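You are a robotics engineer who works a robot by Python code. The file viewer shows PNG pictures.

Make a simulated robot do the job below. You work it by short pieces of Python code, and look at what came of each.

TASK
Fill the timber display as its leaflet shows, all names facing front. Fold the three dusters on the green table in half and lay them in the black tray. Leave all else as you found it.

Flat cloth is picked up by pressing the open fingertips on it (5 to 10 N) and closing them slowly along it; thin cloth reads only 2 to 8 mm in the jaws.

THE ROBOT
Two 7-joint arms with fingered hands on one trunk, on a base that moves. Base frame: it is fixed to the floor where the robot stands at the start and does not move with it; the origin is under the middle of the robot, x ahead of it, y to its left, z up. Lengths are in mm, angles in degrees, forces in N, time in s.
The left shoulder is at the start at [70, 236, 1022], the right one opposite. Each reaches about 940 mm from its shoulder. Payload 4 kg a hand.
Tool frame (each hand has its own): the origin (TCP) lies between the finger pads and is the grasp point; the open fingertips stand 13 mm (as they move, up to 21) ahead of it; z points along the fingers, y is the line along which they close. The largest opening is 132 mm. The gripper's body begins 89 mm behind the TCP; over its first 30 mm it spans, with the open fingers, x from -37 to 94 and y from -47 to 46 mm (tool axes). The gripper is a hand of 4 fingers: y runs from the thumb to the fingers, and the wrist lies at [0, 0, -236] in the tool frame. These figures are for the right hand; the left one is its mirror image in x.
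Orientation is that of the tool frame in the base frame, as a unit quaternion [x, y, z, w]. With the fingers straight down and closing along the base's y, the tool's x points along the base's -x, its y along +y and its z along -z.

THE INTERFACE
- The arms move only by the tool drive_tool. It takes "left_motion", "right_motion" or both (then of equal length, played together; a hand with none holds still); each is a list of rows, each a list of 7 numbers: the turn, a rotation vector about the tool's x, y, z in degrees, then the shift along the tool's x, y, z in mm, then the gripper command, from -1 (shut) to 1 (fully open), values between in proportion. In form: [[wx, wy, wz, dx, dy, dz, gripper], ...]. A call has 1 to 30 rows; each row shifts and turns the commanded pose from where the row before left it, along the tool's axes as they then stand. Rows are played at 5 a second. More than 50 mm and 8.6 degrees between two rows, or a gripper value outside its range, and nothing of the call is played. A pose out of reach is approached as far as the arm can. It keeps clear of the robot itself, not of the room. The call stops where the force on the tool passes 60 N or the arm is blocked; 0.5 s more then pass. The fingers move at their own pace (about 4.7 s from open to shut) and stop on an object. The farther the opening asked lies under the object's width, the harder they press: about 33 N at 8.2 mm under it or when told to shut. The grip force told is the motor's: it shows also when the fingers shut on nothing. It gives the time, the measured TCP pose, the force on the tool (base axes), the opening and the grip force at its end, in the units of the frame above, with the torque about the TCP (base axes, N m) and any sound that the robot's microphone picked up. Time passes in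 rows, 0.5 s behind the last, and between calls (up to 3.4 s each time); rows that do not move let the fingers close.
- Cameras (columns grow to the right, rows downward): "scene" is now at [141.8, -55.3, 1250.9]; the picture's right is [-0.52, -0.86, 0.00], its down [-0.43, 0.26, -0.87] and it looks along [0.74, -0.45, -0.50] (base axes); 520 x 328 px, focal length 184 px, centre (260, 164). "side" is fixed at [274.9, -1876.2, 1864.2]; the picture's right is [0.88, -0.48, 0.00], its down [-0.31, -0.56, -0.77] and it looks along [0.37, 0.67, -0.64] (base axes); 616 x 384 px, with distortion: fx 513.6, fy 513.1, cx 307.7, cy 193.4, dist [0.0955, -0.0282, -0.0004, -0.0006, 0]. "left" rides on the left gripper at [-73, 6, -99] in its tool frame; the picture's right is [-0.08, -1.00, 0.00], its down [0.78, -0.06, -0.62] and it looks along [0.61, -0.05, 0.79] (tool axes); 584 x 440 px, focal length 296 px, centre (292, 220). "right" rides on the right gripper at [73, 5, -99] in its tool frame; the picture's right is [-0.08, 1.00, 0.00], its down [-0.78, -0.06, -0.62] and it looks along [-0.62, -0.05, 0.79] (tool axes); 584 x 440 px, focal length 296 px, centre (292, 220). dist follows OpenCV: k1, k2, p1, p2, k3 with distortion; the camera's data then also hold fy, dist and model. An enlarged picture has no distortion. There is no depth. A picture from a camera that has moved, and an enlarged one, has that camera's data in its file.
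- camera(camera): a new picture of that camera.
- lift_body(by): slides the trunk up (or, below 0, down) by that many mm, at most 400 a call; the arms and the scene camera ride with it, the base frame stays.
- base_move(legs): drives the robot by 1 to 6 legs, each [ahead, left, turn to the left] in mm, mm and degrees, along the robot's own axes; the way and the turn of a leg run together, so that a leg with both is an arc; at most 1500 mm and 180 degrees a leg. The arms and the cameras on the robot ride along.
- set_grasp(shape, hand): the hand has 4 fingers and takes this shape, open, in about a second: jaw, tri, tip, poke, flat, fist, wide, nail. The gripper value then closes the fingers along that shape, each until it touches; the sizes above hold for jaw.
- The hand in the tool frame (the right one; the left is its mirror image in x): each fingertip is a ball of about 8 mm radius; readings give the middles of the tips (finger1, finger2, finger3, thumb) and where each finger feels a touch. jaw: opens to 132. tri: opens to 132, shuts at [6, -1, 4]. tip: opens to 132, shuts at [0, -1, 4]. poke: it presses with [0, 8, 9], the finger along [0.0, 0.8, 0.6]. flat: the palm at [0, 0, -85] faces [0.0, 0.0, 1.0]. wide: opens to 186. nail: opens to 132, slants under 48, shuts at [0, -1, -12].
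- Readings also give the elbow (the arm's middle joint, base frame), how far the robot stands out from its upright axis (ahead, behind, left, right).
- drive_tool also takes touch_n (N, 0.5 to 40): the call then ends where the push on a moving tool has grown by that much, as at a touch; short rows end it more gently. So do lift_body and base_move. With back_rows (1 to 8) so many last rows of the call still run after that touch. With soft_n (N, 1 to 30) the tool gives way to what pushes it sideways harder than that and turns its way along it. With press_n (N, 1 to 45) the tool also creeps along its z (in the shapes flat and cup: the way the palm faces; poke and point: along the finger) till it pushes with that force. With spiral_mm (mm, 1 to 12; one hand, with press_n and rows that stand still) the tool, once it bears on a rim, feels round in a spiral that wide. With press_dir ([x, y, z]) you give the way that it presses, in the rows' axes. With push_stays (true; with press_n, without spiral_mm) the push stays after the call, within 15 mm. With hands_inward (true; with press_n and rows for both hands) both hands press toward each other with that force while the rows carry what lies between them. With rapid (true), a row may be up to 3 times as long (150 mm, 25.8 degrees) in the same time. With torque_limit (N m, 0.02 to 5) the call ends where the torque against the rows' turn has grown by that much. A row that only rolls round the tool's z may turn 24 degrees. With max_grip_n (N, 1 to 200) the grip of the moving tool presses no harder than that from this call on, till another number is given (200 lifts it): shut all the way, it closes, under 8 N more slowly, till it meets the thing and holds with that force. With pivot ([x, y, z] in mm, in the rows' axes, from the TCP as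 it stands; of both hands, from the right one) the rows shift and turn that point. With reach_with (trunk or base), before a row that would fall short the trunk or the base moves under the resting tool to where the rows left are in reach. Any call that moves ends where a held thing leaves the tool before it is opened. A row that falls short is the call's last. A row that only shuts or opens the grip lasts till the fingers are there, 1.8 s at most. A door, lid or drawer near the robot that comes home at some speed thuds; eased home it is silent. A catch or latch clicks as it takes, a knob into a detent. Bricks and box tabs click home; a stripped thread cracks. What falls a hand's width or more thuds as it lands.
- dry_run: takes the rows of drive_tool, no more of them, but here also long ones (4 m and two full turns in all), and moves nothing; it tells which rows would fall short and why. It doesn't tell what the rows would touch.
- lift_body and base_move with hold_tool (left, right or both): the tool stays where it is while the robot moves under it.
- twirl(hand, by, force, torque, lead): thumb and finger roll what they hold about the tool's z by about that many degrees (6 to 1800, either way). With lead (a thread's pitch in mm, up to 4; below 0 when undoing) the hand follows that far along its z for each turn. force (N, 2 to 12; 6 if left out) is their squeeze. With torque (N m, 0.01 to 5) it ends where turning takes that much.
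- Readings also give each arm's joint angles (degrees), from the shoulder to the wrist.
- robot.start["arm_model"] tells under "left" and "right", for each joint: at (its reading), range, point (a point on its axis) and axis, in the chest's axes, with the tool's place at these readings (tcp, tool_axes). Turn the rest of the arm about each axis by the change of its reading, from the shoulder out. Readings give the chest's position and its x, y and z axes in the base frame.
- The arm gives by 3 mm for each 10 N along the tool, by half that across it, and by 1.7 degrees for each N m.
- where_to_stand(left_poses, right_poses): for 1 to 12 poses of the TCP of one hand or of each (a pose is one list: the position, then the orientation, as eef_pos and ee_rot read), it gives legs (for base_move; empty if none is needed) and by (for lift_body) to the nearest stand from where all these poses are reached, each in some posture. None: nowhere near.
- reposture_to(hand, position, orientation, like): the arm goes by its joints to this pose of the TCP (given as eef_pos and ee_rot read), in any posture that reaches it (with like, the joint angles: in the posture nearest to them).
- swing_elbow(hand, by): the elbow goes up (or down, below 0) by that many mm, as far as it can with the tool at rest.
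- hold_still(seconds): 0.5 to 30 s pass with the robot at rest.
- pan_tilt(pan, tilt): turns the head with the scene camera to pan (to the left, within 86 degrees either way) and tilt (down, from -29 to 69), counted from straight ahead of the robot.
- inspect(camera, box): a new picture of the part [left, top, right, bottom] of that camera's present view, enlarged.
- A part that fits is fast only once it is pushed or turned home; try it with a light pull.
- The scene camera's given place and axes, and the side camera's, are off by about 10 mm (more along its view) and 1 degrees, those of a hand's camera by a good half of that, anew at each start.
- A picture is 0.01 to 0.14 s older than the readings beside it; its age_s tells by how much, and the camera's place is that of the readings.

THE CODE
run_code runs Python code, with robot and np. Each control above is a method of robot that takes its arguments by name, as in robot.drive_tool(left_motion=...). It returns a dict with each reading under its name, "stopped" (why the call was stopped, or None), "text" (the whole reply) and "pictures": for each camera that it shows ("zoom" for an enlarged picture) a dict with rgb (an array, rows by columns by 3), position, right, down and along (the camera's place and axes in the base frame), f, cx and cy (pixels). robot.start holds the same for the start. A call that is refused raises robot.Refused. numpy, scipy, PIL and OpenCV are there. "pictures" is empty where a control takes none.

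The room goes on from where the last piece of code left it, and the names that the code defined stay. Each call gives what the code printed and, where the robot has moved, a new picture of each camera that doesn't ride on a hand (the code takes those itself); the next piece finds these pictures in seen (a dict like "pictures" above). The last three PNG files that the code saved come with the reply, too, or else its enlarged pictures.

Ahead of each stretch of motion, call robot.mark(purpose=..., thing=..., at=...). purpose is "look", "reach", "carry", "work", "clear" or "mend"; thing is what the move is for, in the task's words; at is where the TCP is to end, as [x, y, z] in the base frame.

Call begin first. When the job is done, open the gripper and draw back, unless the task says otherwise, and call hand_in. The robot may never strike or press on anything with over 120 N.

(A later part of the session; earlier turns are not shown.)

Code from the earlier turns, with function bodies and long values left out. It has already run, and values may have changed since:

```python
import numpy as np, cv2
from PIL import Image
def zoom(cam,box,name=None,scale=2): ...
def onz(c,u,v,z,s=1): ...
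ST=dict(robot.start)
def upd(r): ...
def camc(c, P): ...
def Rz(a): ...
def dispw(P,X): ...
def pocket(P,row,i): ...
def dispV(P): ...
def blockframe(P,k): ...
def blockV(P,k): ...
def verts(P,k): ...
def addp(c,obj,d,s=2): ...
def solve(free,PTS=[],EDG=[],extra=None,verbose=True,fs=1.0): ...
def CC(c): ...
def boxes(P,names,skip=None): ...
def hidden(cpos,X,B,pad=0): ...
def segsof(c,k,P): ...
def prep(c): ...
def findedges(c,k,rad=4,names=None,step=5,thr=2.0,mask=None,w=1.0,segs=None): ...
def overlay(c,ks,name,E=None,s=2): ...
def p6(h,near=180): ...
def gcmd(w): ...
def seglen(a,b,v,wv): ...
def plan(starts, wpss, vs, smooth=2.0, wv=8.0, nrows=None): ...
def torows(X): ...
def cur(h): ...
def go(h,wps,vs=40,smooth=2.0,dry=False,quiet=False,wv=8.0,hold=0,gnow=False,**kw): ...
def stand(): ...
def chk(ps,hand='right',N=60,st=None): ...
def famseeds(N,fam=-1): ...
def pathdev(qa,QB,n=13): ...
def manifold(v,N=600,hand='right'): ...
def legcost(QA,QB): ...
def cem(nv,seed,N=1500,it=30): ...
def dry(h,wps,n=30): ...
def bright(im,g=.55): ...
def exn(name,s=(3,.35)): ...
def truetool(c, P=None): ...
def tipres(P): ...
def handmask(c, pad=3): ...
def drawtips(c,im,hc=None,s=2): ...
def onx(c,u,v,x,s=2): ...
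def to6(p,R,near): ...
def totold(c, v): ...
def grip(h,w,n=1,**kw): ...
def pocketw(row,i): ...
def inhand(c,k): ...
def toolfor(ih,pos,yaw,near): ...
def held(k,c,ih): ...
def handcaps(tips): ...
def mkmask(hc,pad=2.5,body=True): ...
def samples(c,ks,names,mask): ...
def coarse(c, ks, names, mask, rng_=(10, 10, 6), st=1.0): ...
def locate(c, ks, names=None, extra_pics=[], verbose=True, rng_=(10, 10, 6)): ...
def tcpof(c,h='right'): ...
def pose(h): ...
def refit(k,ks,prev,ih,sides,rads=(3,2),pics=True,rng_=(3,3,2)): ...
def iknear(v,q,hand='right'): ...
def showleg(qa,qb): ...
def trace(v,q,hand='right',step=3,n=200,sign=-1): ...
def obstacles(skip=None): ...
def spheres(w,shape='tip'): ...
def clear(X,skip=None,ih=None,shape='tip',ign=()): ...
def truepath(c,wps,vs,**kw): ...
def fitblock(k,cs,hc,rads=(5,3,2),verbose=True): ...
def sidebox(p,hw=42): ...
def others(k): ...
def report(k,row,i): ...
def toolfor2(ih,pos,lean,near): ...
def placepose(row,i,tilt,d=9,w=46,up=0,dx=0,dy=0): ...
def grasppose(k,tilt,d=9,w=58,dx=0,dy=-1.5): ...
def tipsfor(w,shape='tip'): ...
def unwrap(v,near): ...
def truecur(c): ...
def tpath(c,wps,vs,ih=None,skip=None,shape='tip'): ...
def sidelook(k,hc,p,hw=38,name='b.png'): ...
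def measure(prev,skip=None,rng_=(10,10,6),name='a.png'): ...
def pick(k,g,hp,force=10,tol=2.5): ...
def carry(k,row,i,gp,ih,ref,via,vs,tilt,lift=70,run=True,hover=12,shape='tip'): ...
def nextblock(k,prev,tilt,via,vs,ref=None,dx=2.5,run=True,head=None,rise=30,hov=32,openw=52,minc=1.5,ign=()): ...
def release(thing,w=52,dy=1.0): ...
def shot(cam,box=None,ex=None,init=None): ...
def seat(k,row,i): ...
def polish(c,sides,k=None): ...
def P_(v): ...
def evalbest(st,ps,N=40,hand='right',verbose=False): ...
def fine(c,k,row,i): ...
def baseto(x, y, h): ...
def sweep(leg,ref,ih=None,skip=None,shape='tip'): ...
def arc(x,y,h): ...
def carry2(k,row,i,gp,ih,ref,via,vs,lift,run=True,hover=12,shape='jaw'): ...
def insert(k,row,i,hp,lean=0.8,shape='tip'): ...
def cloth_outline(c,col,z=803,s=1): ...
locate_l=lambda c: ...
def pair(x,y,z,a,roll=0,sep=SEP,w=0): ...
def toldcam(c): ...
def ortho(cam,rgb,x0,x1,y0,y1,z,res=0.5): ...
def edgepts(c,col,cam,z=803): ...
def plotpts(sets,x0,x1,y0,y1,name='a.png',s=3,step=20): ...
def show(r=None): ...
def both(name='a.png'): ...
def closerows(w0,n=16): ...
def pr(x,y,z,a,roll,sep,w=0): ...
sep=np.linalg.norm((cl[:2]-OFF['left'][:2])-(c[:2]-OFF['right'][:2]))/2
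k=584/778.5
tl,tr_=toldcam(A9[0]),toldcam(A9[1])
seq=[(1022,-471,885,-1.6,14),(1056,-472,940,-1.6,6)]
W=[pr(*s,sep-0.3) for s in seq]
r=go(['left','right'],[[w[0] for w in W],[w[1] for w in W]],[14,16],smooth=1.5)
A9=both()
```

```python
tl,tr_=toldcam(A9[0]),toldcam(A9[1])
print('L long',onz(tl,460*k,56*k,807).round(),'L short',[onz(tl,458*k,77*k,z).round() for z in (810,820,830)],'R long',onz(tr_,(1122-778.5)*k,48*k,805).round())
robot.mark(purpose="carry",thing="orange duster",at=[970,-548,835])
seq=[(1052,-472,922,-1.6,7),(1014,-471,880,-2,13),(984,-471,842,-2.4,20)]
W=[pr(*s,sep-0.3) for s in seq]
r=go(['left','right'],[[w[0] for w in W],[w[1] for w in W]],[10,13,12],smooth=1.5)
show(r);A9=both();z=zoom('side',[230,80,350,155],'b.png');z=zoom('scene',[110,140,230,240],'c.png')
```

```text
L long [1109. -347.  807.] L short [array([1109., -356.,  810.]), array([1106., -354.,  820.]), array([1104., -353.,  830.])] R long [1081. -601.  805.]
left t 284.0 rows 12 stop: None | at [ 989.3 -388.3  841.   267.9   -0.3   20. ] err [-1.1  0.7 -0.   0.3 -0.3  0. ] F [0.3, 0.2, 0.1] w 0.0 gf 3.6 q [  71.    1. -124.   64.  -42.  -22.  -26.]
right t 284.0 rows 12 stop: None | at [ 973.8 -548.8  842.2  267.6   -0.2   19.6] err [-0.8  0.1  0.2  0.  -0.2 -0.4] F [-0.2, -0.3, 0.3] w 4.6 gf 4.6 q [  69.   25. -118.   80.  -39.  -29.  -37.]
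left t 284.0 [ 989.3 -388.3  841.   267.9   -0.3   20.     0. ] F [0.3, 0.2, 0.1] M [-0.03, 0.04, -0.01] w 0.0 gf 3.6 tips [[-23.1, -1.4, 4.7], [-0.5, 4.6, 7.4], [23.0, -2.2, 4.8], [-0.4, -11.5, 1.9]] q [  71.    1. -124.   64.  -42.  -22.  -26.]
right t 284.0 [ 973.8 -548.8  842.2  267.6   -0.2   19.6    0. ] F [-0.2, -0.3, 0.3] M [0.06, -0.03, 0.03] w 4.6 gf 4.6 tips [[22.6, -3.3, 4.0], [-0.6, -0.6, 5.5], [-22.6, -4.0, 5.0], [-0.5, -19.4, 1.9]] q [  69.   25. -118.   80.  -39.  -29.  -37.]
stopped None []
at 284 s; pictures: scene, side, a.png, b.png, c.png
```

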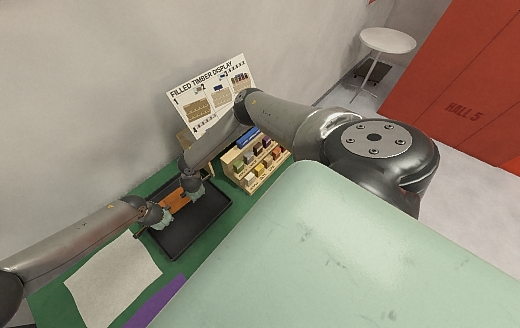

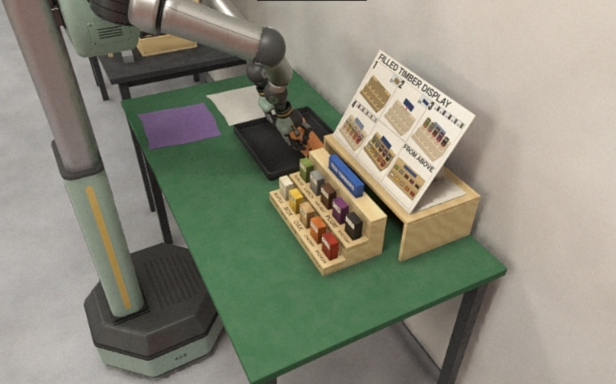

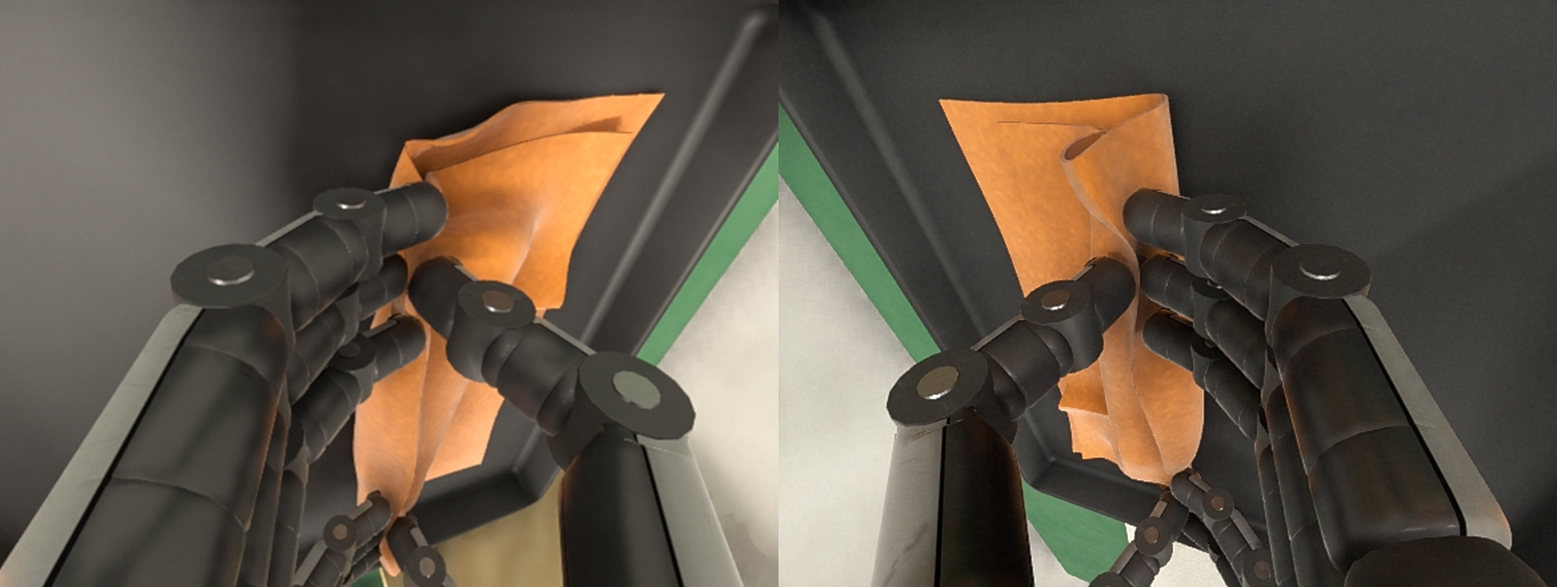

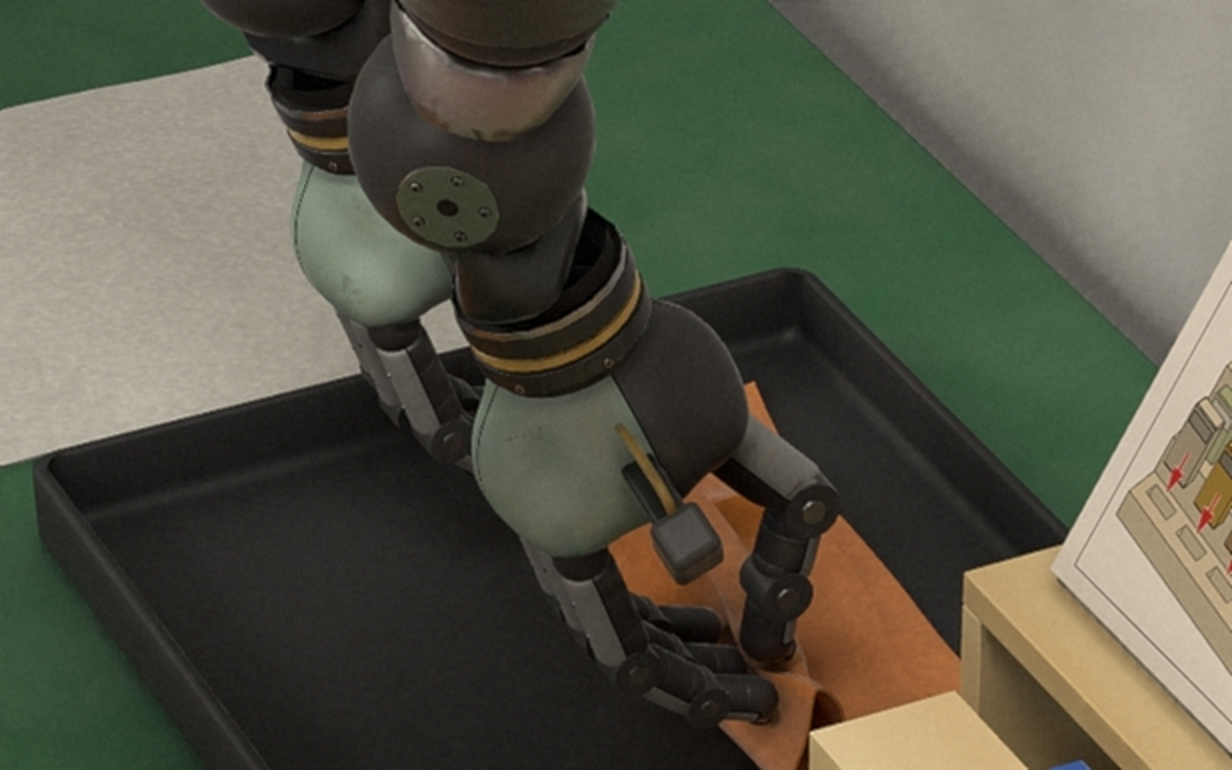

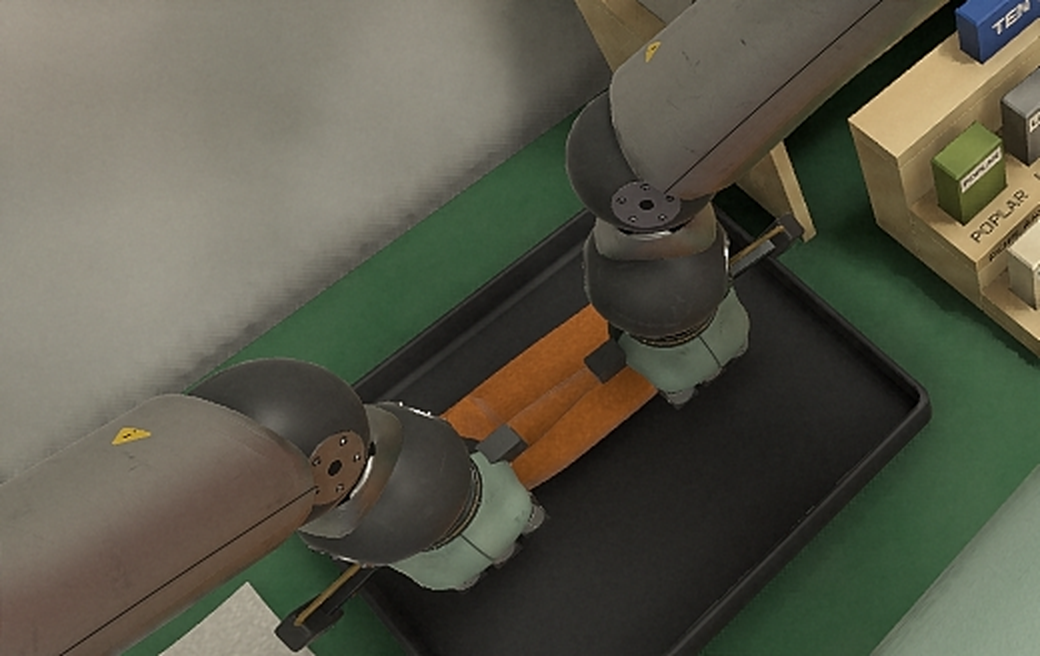

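```python
robot.mark(purpose="clear",thing="orange duster",at=[930,-548,890])
W=[pr(976,-471,834,-2.4,20,sep-0.3,0),pr(962,-471,833,-2.4,17,sep-0.3,28),pr(944,-471,836,-2.4,12,sep-0.3,30)]
r=go(['left','right'],[[w[0] for w in W],[w[1] for w in W]],[8,4,6],smooth=1)
show(r);A9=both();z=zoom('side',[230,80,350,155],'b.png');z=zoom('scene',[110,140,230,240],'c.png')
```

```text
left t 286.2 rows 9 stop: None | at [ 950.8 -389.2  835.6  267.4    0.1   12.3] err [ 0.4 -0.2  0.6 -0.2  0.1  0.3] F [0.2, 0.0, 0.0] w 30.2 gf 0.1 q [  70.    2. -122.   65.  -47.  -17.  -26.]
right t 286.2 rows 9 stop: None | at [ 934.4 -548.7  836.3  267.7    0.2   12.3] err [-0.2  0.3  0.3  0.1  0.2  0.3] F [0.0, -0.3, -0.1] w 28.4 gf 0.0 q [  68.   26. -116.   82.  -45.  -25.  -35.]
left t 286.2 [ 950.8 -389.2  835.6  267.4    0.1   12.3   30. ] F [0.2, 0.0, 0.0] M [-0.01, 0.03, 0.0] w 30.2 gf 0.1 tips [[-23.1, 23.7, 5.4], [0.8, 22.1, 4.4], [22.6, 22.4, 4.8], [0.0, -24.2, 2.7]] q [  70.    2. -122.   65.  -47.  -17.  -26.]
right t 286.2 [ 934.4 -548.7  836.3  267.7    0.2   12.3   30. ] F [0.0, -0.3, -0.1] M [0.06, 0.0, 0.03] w 28.4 gf 0.0 tips [[22.3, 23.6, 5.3], [-0.5, 22.5, 4.3], [-23.0, 23.2, 4.6], [0.2, -23.7, 4.3]] q [  68.   26. -116.   82.  -45.  -25.  -35.]
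stopped None []
at 286 s; pictures: scene, side, a.png, b.png, c.png
```

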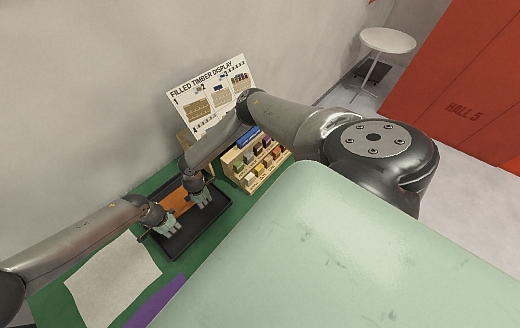

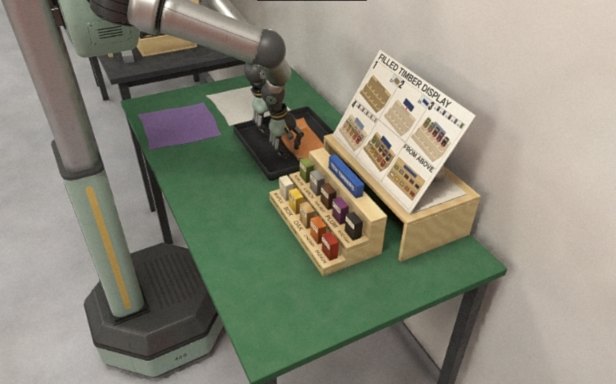

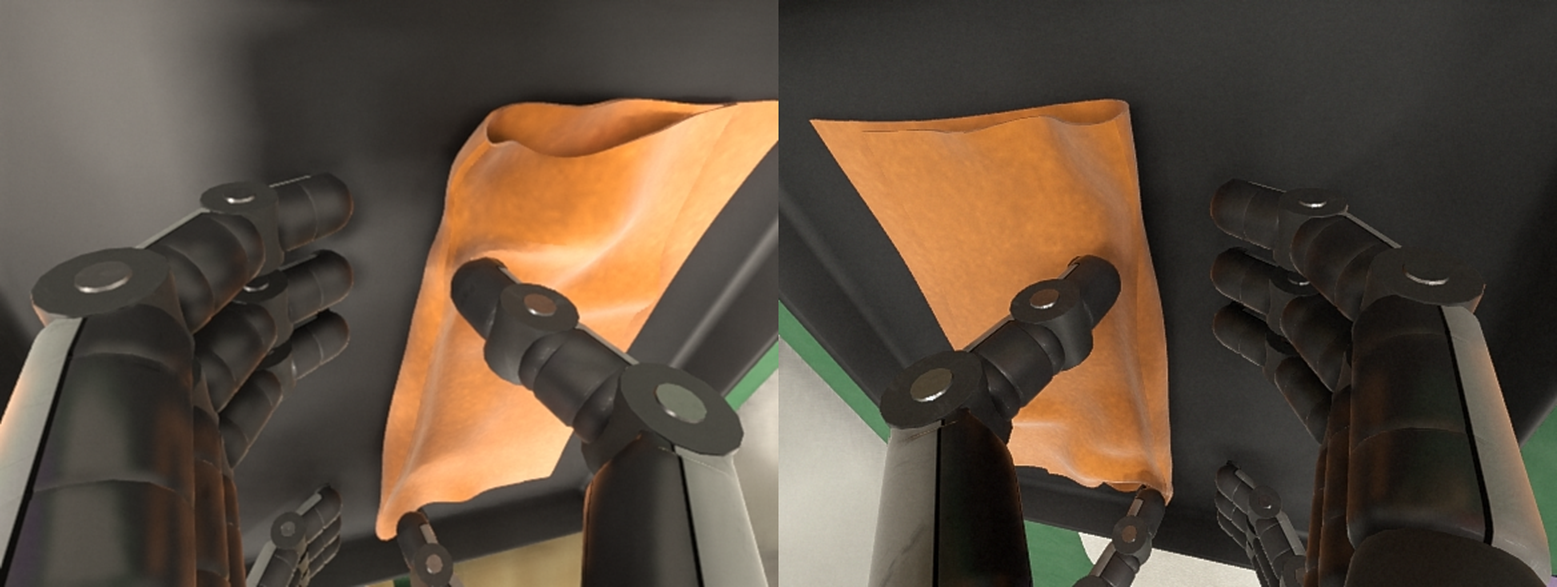

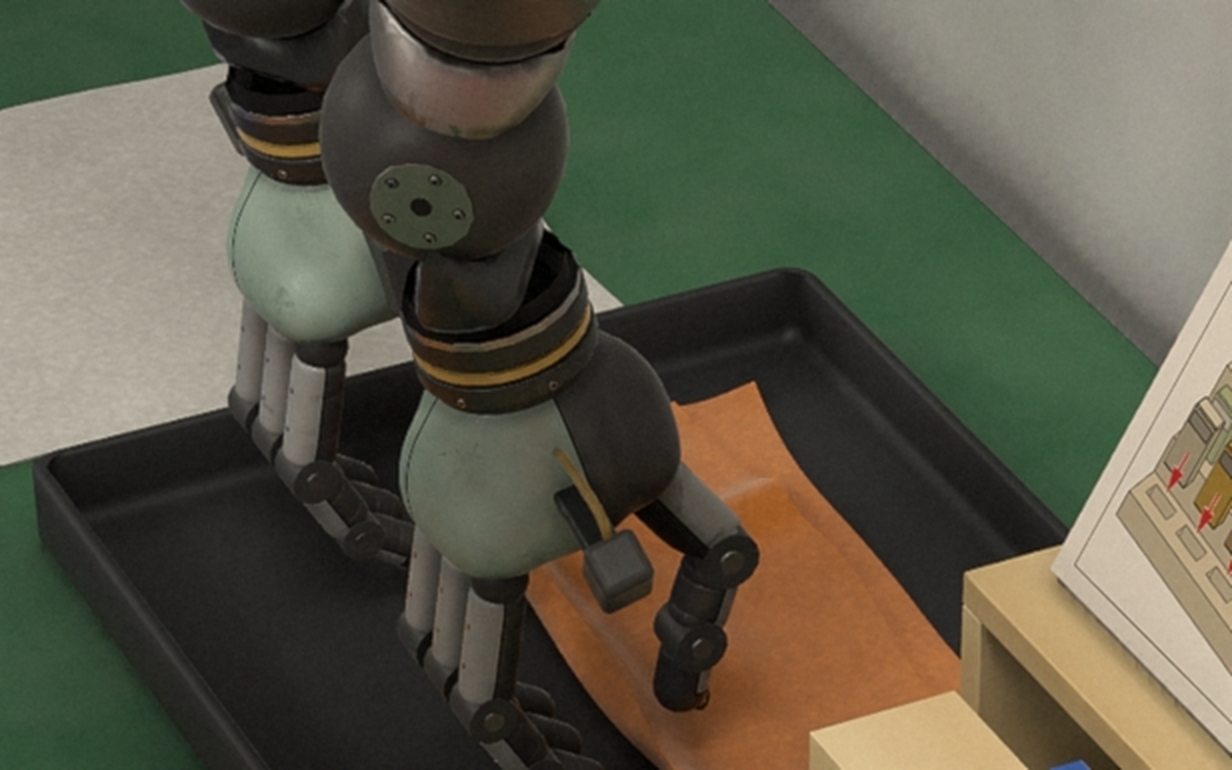

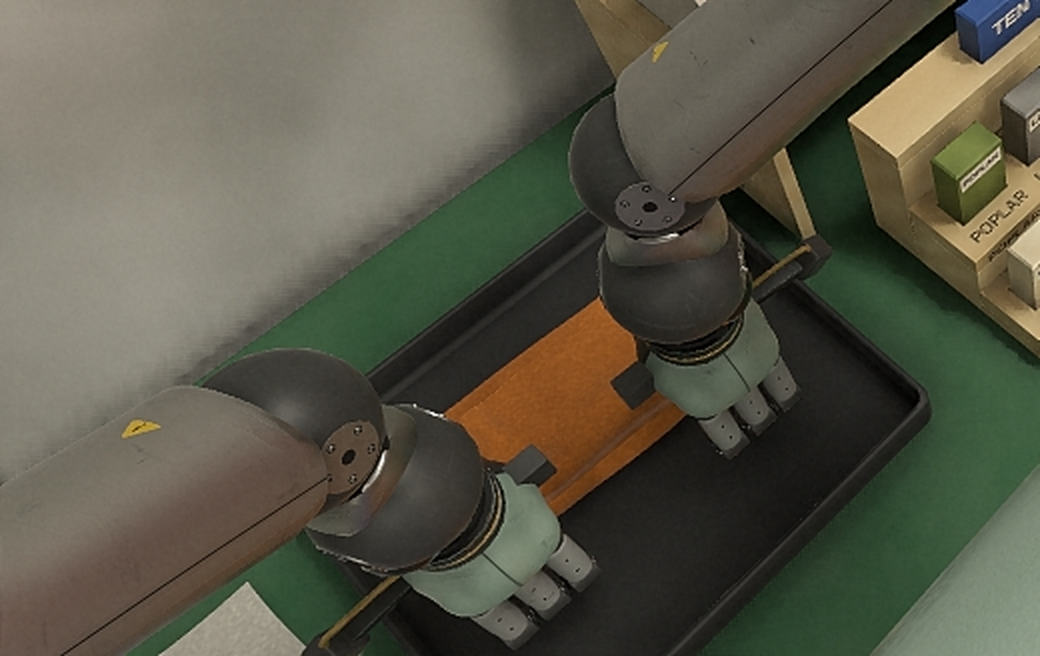

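```python
tl,tr_=toldcam(A9[0]),toldcam(A9[1])
print('R long',onz(tr_,(811-778.5)*k,120*k,805).round(),'R short',onz(tr_,(863-778.5)*k,132*k,808).round(),'R fold',onz(tr_,(1128-778.5)*k,103*k,812).round())
print('L short',onz(tl,738*k,103*k,810).round(),'L fold',onz(tl,487*k,120*k,815).round())
S1=shot('side',[270,95,340,160]);Image.fromarray(S1['rgb']).resize((S1['rgb'].shape[1]*2,S1['rgb'].shape[0]*2),Image.LANCZOS).save('a.png')
a=zoom('left',[330,40,584,260],'b.png');b=zoom('right',[0,40,290,260],'c.png')
```

```text
R long [1077. -598.  805.] R short [1052. -593.  808.] R fold [ 945. -597.  812.]
L short [1076. -348.  810.] L fold [ 982. -350.  815.]
at 286 s; pictures: a.png, b.png, c.png
```

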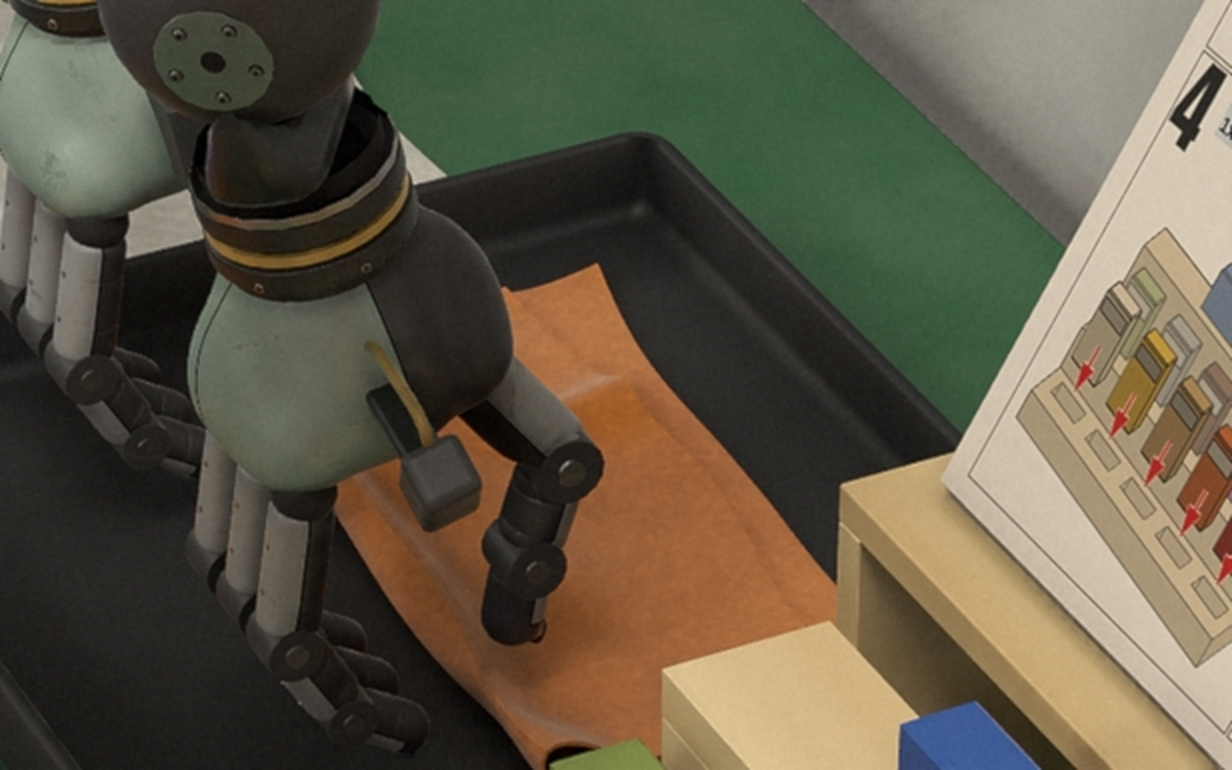

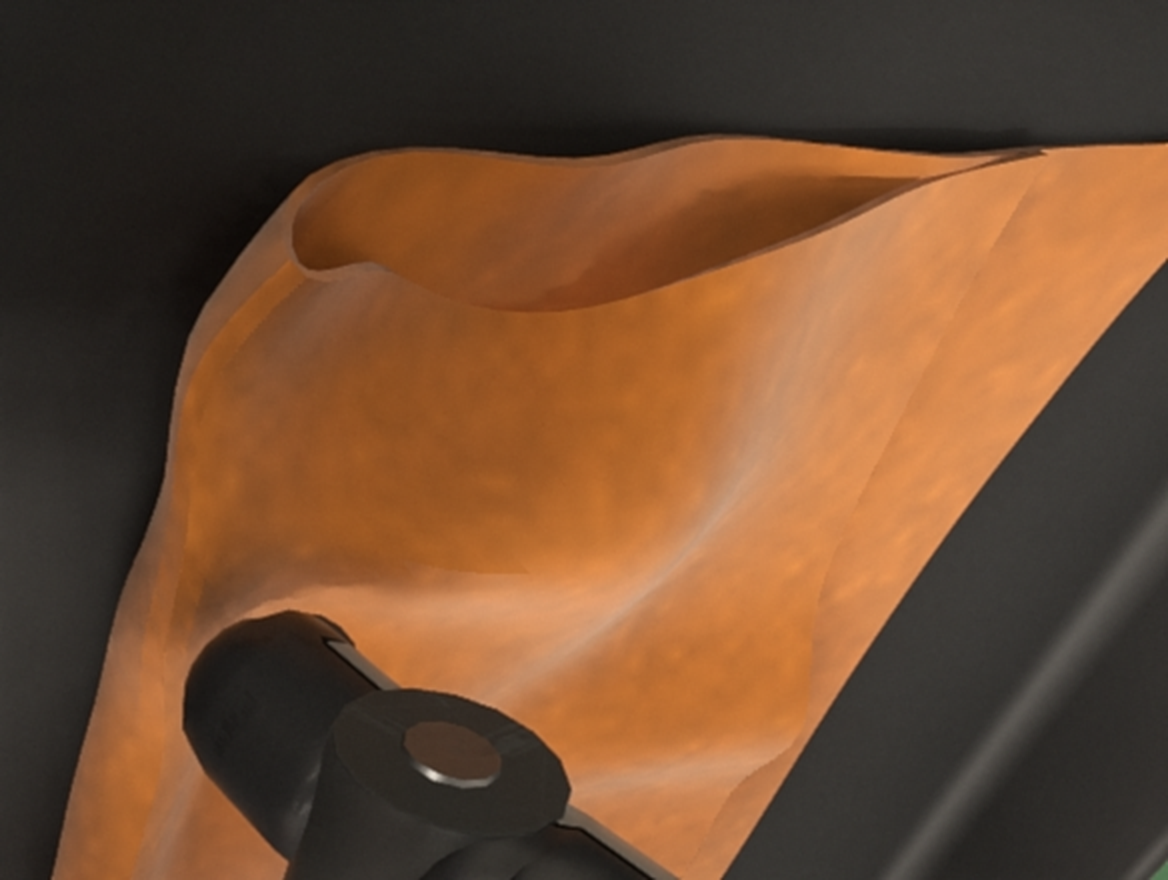

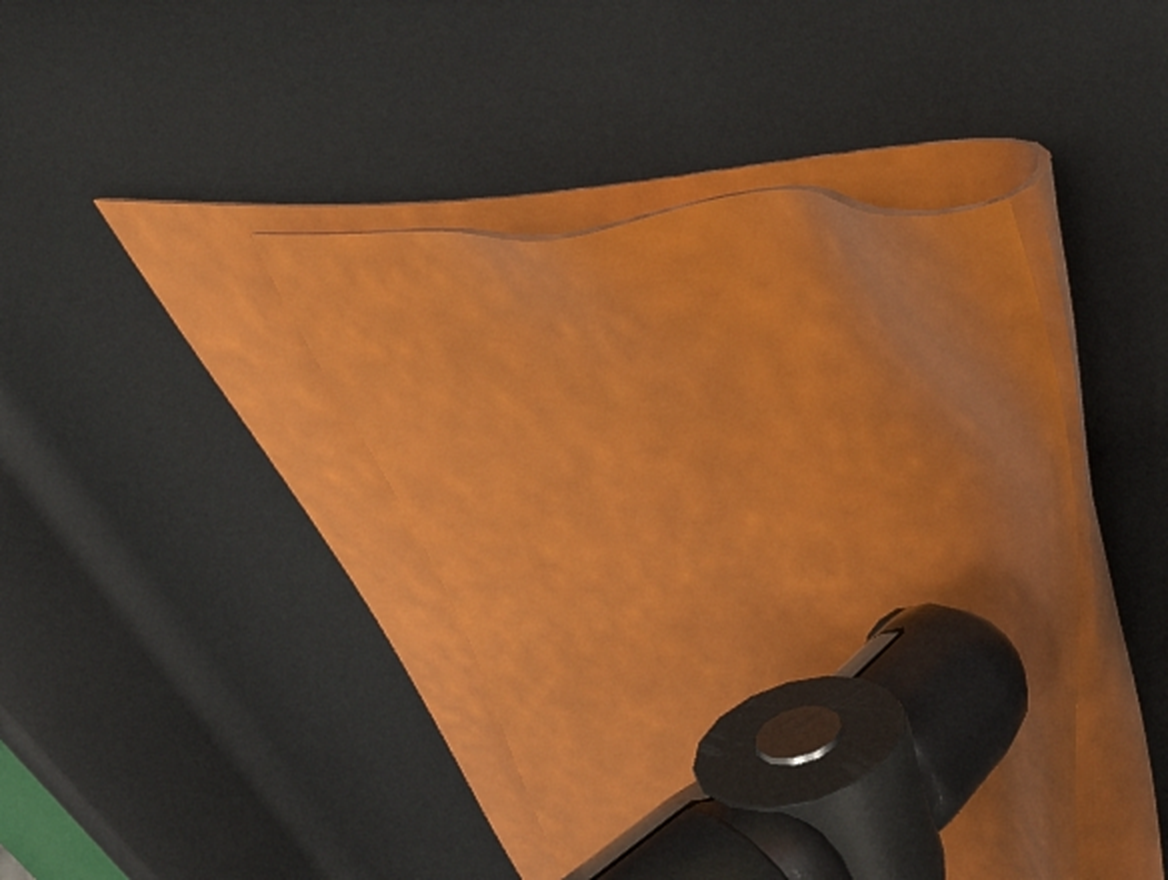

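```python
S,N=spheres(38,'tip')
for s,n in zip(S,N):
    if n[0]=='f' or n=='thumb':print(n,s.round())
print(stand())
def ev(st,seq,sep=88):
    out=[]
    for hnd,k_ in (('left',0),('right',1)):
        ps={str(i):P_(pair(x,y,z,a,r,sep)[k_]) for i,(x,y,z,a,r) in enumerate(seq)}
        out.append(evalbest(st,ps,hand=hnd,N=24))
    return np.array(out).round()
sweepP=[(1062,-470,826,-2,15),(1086,-470,826,-2,15)]
purple=[(663,-161,880,-6,-2),(663,-161,816,-6,-2),(720,-180,960,-6,0)]
white=[(964,-131,880,-1,-2),(964,-131,816,-1,-2),(964,-160,980,-1,0)]
tray=[(1035,-468,985,-2,6),(1025,-468,935,-2,8),(925,-468,838,-2,14),(895,-468,842,-2,8)]
for cz in(1450,1400,1350,1300):
    print(cz,ev((406.5,-389.4,-.4,cz),sweepP).tolist())
```

```text
f1 [22. 84.  2.  8.]
f1 [22. 81. -2.  8.]
f1 [22. 79. -6.  8.]
f1 [ 22.  76. -10.   8.]
f1 [ 22.  74. -15.   8.]
f1 [ 22.  71. -19.   8.]
f1 [ 22.  71. -19.   9.]
f1 [ 22.  68. -25.   9.]
f1 [ 22.  64. -31.   9.]
f1 [ 22.  60. -37.   9.]
f1 [ 22.  56. -43.   9.]
f1 [ 22.  53. -49.   9.]
f1 [ 22.  53. -49.  11.]
f1 [ 22.  47. -57.  11.]
f1 [ 22.  42. -66.  11.]
f1 [ 22.  37. -75.  11.]
f1 [ 22.  31. -83.  11.]
f1 [ 22.  26. -92.  11.]
f2 [ 0. 25.  4.  8.]
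f2 [ 0. 28.  1.  8.]
f2 [ 0. 31. -2.  8.]
f2 [ 0. 34. -5.  8.]
f2 [ 0. 37. -9.  8.]
f2 [  0.  40. -12.   8.]
f2 [  0.  40. -12.   9.]
f2 [  0.  42. -18.   9.]
f2 [  0.  44. -25.   9.]
f2 [  0.  46. -31.   9.]
f2 [  0.  48. -38.   9.]
f2 [  0.  50. -44.   9.]
f2 [  0.  50. -44.  11.]
f2 [  0.  45. -54.  11.]
f2 [  0.  40. -63.  11.]
f2 [  0.  35. -73.  11.]
f2 [  0.  31. -82.  11.]
f2 [  0.  26. -92.  11.]
f3 [-23.  77.   4.   8.]
f3 [-23.  76.   0.   8.]
f3 [-23.  74.  -4.   8.]
f3 [-23.  73.  -8.   8.]
f3 [-23.  72. -12.   8.]
f3 [-23.  70. -16.   8.]
f3 [-23.  70. -16.   9.]
f3 [-23.  68. -23.   9.]
f3 [-23.  66. -29.   9.]
f3 [-23.  63. -36.   9.]
f3 [-23.  61. -42.   9.]
f3 [-23.  59. -49.   9.]
f3 [-23.  59. -49.  11.]
f3 [-23.  52. -57.  11.]
f3 [-23.  46. -66.  11.]
f3 [-23.  39. -75.  11.]
f3 [-23.  33. -83.  11.]
f3 [-23.  26. -92.  11.]
thumb [  0. -28.   3.   8.]
thumb [  0. -29.  -1.   8.]
thumb [  0. -31.  -5.   8.]
thumb [  0. -32.  -9.   8.]
thumb [  0. -34. -13.   8.]
thumb [  0. -35. -17.   8.]
thumb [  0. -35. -17.   9.]
thumb [  0. -39. -23.   9.]
thumb [  0. -42. -29.   9.]
thumb [  0. -45. -35.   9.]
thumb [  0. -49. -40.   9.]
thumb [  0. -52. -46.   9.]
thumb [  0. -52. -46.  11.]
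thumb [  0. -47. -55.  11.]
thumb [  0. -42. -65.  11.]
thumb [  0. -36. -74.  11.]
thumb [  0. -31. -83.  11.]
thumb [  0. -26. -92.  11.]
(np.float64(414.8), np.float64(-391.7), np.float64(-0.42971028940104355), np.float64(1451.5))
1450 [[6.0, -1.0], [37.0, 28.0]]
1400 [[18.0, 5.0], [36.0, 35.0]]
1350 [[23.0, 17.0], [33.0, 32.0]]
1300 [[23.0, 21.0], [29.0, 31.0]]
at 286 s; pictures: none, as the robot has not moved
```

```python
import time,itertools
trayP=[(858,-468,985,-2,0),(862,-468,932,-2,0),(975,-468,836,-2,-5),(1005,-468,840,-2,-3)]
trayQ=[(905,-468,990,-2,0),(910,-468,940,-2,0),(1020,-468,845,-2,-3),(1050,-468,850,-2,0)]
t0=time.time();res=[]
allp=purple+white+trayP+trayQ
for bx,by,bh,cz in itertools.product((400,450),(-260,-300,-340),(-8,0,8),(1300,1375,1450)):
    M=ev((bx+8,by,bh,cz),allp,90).min(0)
    res.append(((bx,by,bh,cz),M[:3].min(),M[3:6].min(),M[6:10].min(),M[10:].min()))
    if time.time()-t0>100:break
for r_ in sorted(res,key=lambda r:-min(r[1:]))[:8]:print(r_)
print('white+trayP');[print(r_) for r_ in sorted(res,key=lambda r:-min(r[2],r[3]))[:5]]
print('white+trayQ');[print(r_) for r_ in sorted(res,key=lambda r:-min(r[2],r[4]))[:5]]
print('purple+trayP');[print(r_) for r_ in sorted(res,key=lambda r:-min(r[1],r[3]))[:5]]
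print('purple+trayQ');[print(r_) for r_ in sorted(res,key=lambda r:-min(r[1],r[4]))[:5]]
print(len(res),time.time()-t0)
```

```text
((450, -300, 0, 1375), np.float64(0.0), np.float64(13.0), np.float64(3.0), np.float64(0.0))
((400, -260, -8, 1300), np.float64(-1.0), np.float64(1.0), np.float64(7.0), np.float64(-1.0))
((400, -260, -8, 1375), np.float64(3.0), np.float64(-1.0), np.float64(-1.0), np.float64(-1.0))
((400, -260, -8, 1450), np.float64(13.0), np.float64(-1.0), np.float64(-1.0), np.float64(-1.0))
((400, -260, 0, 1300), np.float64(1.0), np.float64(17.0), np.float64(-1.0), np.float64(-1.0))
((400, -260, 0, 1375), np.float64(9.0), np.float64(12.0), np.float64(-1.0), np.float64(-1.0))
((400, -260, 0, 1450), np.float64(18.0), np.float64(5.0), np.float64(-1.0), np.float64(-1.0))
((400, -260, 8, 1300), np.float64(7.0), np.float64(21.0), np.float64(-1.0), np.float64(-1.0))
white+trayP
((450, -260, -8, 1300), np.float64(-1.0), np.float64(11.0), np.float64(14.0), np.float64(12.0))
((450, -300, 0, 1300), np.float64(-1.0), np.float64(15.0), np.float64(10.0), np.float64(4.0))
((450, -340, 0, 1300), np.float64(-1.0), np.float64(8.0), np.float64(13.0), np.float64(14.0))
((450, -260, -8, 1375), np.float64(-1.0), np.float64(7.0), np.float64(11.0), np.float64(5.0))
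((450, -300, -8, 1300), np.float64(-1.0), np.float64(3.0), np.float64(15.0), np.float64(16.0))
white+trayQ
((450, -260, -8, 1300), np.float64(-1.0), np.float64(11.0), np.float64(14.0), np.float64(12.0))
((450, -340, 0, 1300), np.float64(-1.0), np.float64(8.0), np.float64(13.0), np.float64(14.0))
((450, -260, -8, 1375), np.float64(-1.0), np.float64(7.0), np.float64(11.0), np.float64(5.0))
((450, -300, 0, 1300), np.float64(-1.0), np.float64(15.0), np.float64(10.0), np.float64(4.0))
((450, -300, -8, 1300), np.float64(-1.0), np.float64(3.0), np.float64(15.0), np.float64(16.0))
purple+trayP
((450, -300, -8, 1450), np.float64(7.0), np.float64(-1.0), np.float64(10.0), np.float64(4.0))
((450, -340, -8, 1450), np.float64(7.0), np.float64(-1.0), np.float64(21.0), np.float64(15.0))
((400, -340, -8, 1450), np.float64(10.0), np.float64(-1.0), np.float64(4.0), np.float64(-1.0))
((450, -340, 0, 1450), np.float64(10.0), np.float64(0.0), np.float64(3.0), np.float64(-1.0))
((400, -300, -8, 1375), np.float64(2.0), np.float64(-1.0), np.float64(9.0), np.float64(-1.0))
purple+trayQ
((450, -340, -8, 1450), np.float64(7.0), np.float64(-1.0), np.float64(21.0), np.float64(15.0))
((450, -300, -8, 1450), np.float64(7.0), np.float64(-1.0), np.float64(10.0), np.float64(4.0))
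((400, -340, -8, 1375), np.float64(2.0), np.float64(-1.0), np.float64(19.0), np.float64(12.0))
((400, -340, 0, 1300), np.float64(0.0), np.float64(-1.0), np.float64(8.0), np.float64(0.0))
((450, -300, 0, 1375), np.float64(0.0), np.float64(13.0), np.float64(3.0), np.float64(0.0))
54 6.555751800537109
at 286 s; pictures: none, as the robot has not moved
```

```python
robot.mark(purpose="mend",thing="orange duster",at=[1050,-553,826])
cl=cur('left');c=cur('right')
Ls=np.array([1072,-384,960,267,0,12,8.]);Rs=np.array([1050,-553,962,267,0,12,8.])
r=go(['left','right'],[[cl+[2,0,25,0,0,0,0],Ls],[c+[2,0,25,0,0,0,0],Rs]],[18,32],smooth=2)
r=upd(robot.lift_body(by=-120))
show(r);A9=both();z=zoom('side',[230,80,350,155],'b.png');print(stand())
```

```text
left t 288.5 rows 9 stop: None | at [1072.5 -383.5  959.9  267.    -0.2   11.8] err [ 0.5  0.5 -0.1 -0.  -0.2 -0.2] F [-0.1, 0.1, 0.0] w 10.7 gf 2.4 q [  82.   -2. -117.   51.  -56.    0.  -35.]
right t 288.5 rows 9 stop: None | at [1050.2 -553.3  961.7  266.7   -0.1   11.8] err [ 0.2 -0.3 -0.3 -0.3 -0.1 -0.2] F [-0.5, 0.2, -0.1] w 10.7 gf 4.0 q [  81.   22. -110.   72.  -58.  -10.  -37.]
left t 290.6 [1072.4 -383.5  839.9  267.    -0.2   11.8    8. ] F [0.1, 0.0, -0.1] M [0.01, 0.0, 0.0] w 7.2 gf 0.0 tips [[-23.0, 12.0, 5.6], [0.1, 12.5, 7.0], [22.8, 11.2, 5.7], [0.1, -13.3, 3.9]] q [  83.   -2. -119.   51.  -55.    2.  -34.]
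right t 290.6 [1050.  -553.8  842.4  266.7   -0.2   11.9    8. ] F [-0.1, -0.2, -0.1] M [0.04, -0.02, 0.02] w 8.4 gf 0.0 tips [[23.2, 12.8, 5.6], [-0.1, 12.0, 4.8], [-23.2, 12.2, 4.8], [-0.3, -14.4, 3.2]] q [  82.   22. -110.   72.  -58.  -10.  -37.]
stopped None []
(np.float64(415.1), np.float64(-391.4), np.float64(-0.42971028940104355), np.float64(1330.9))
at 291 s; pictures: scene, side, a.png, b.png
```

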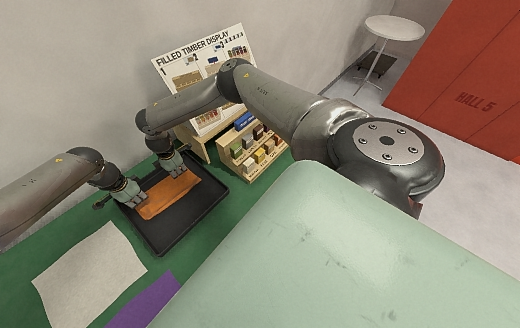

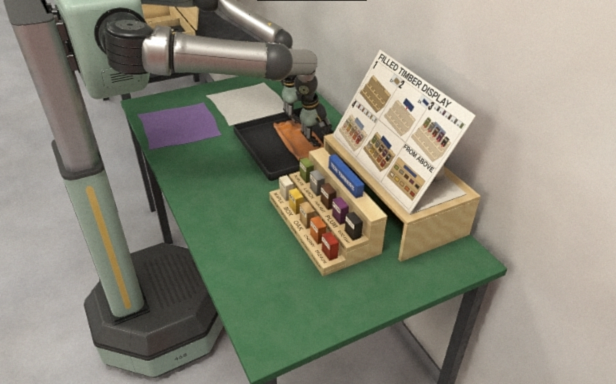

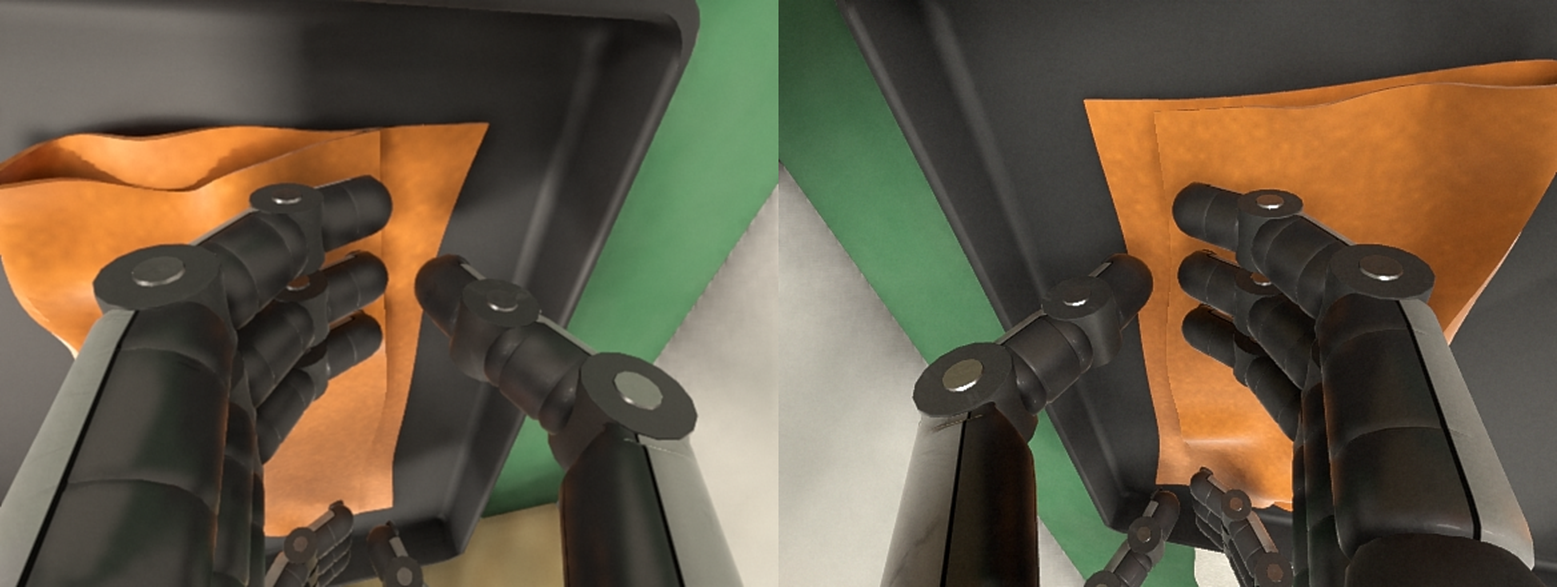

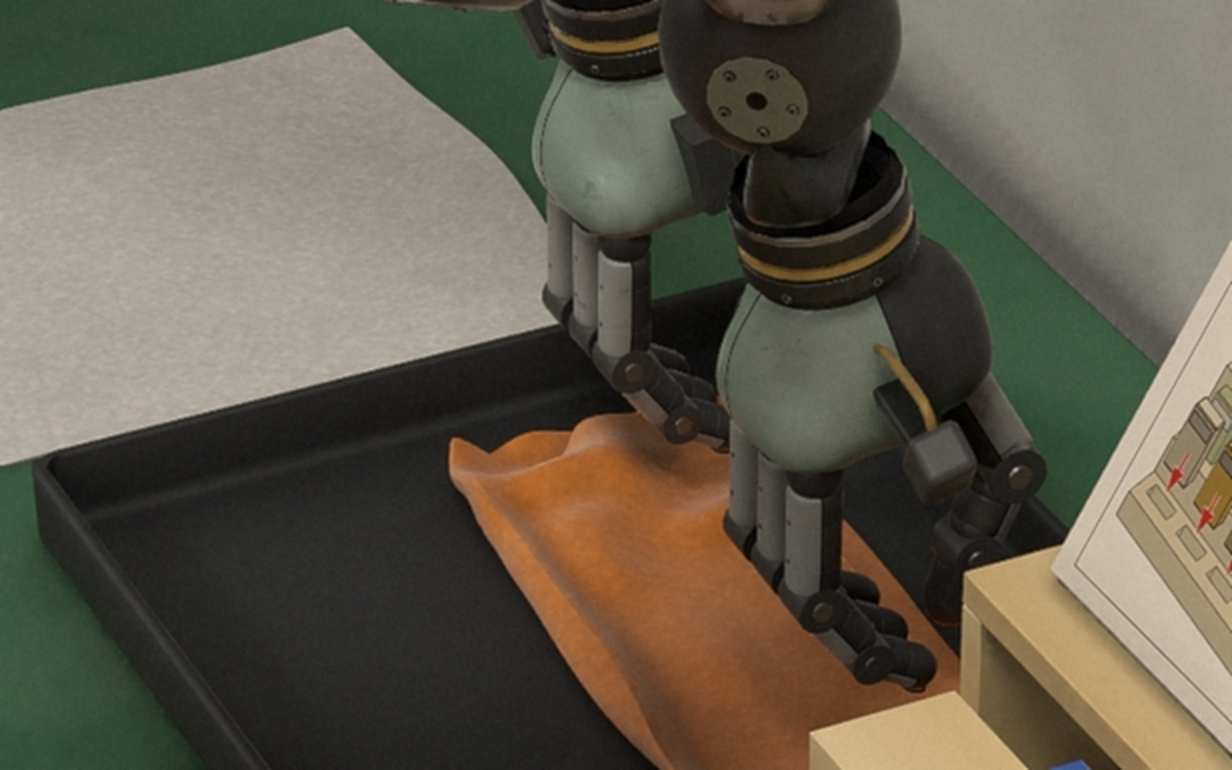

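```python
cl=cur('left');c=cur('right')
r=go(['left','right'],[[cl+[1,0,-14,0,0,0,0]],[c+[0,0,-14,0,0,0,0]]],[7],smooth=1,quiet=True)
g=gcmd(8)
r=upd(robot.drive_tool(left_motion=[[0,0,0,0,0,0,g]]*4,right_motion=[[0,0,0,0,0,0,g]]*4,press_n=3))
show(r)
```

```text
left t 293.5 [1073.3 -383.9  822.9  267.    -0.2   11.7    8. ] F [-0.3, 0.2, 2.0] M [0.0, 0.03, 0.0] w 7.5 gf 0.0 tips [[-23.2, 11.9, 4.7], [-0.7, 11.2, 5.3], [22.8, 11.2, 5.7], [0.1, -13.3, 3.9]] q [  80.   -4. -120.   47.  -54.    2.  -35.]
right t 293.5 [1051.3 -554.1  823.3  266.7   -0.1   11.8    8. ] F [-0.7, -0.1, -0.1] M [0.02, -0.11, 0.02] w 8.4 gf 0.0 tips [[23.2, 12.8, 5.6], [-0.1, 12.0, 4.8], [-23.2, 12.2, 4.8], [-0.3, -14.4, 3.2]] q [  80.   21. -111.   69.  -56.  -10.  -39.]
stopped None []
at 294 s; pictures: scene, side
```

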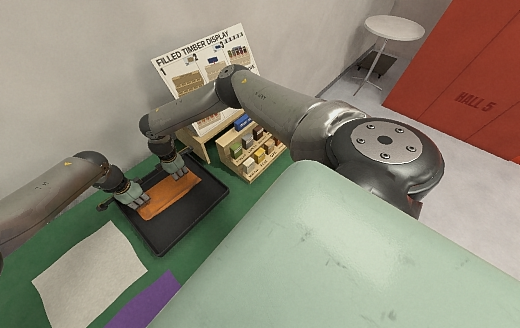

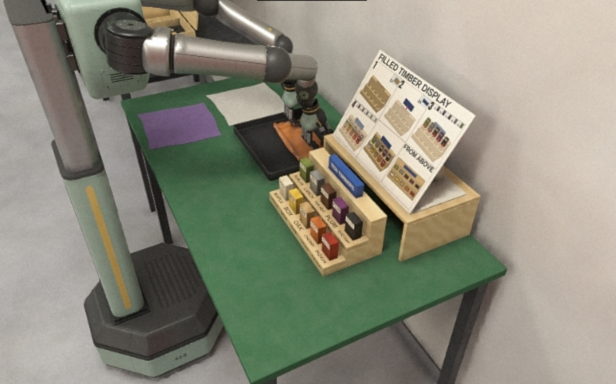

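```python
for i in range(3):
    r=upd(robot.drive_tool(right_motion=[[0,0,0,0,0,0.8,g]]+[[0,0,0,0,0,0,g]]*2,press_n=3))
    print(ST['right_eef_pos'],ST['right_ft_force'])
    if ST['right_ft_force'][2]>1.3:break
cl=cur('left');c=cur('right')
r=go(['left','right'],[[cl+[22,1,0,0,0,0,0]],[c+[19,-2,0,0,0,0,0]]],[4],smooth=1,quiet=True,press_n=3)
show(r);A9=both();z=zoom('side',[230,80,350,155],'b.png')
```

```text
[1051.6, -553.8, 820.3] [-0.9, 0.1, 2.1]
left t 296.3 [1095.4 -383.2  822.9  267.    -0.2   11.7    8. ] F [-0.2, -0.4, 1.2] M [0.03, 0.02, 0.01] w 7.8 gf 0.0 tips [[-23.2, 11.9, 4.7], [-0.5, 12.5, 5.2], [22.8, 11.2, 5.7], [0.1, -13.3, 3.9]] q [  79.   -8. -123.   36.  -54.    8.  -40.]
right t 296.3 [1071.  -555.8  820.5  266.7   -0.1   11.8    8. ] F [-1.4, -0.1, 3.1] M [0.01, -0.08, 0.02] w 8.4 gf 0.0 tips [[23.2, 12.8, 5.6], [-0.1, 12.0, 4.8], [-23.2, 12.2, 4.8], [-0.3, -14.4, 3.2]] q [  79.   18. -111.   62.  -56.   -7.  -42.]
stopped None []
at 296 s; pictures: scene, side, a.png, b.png
```

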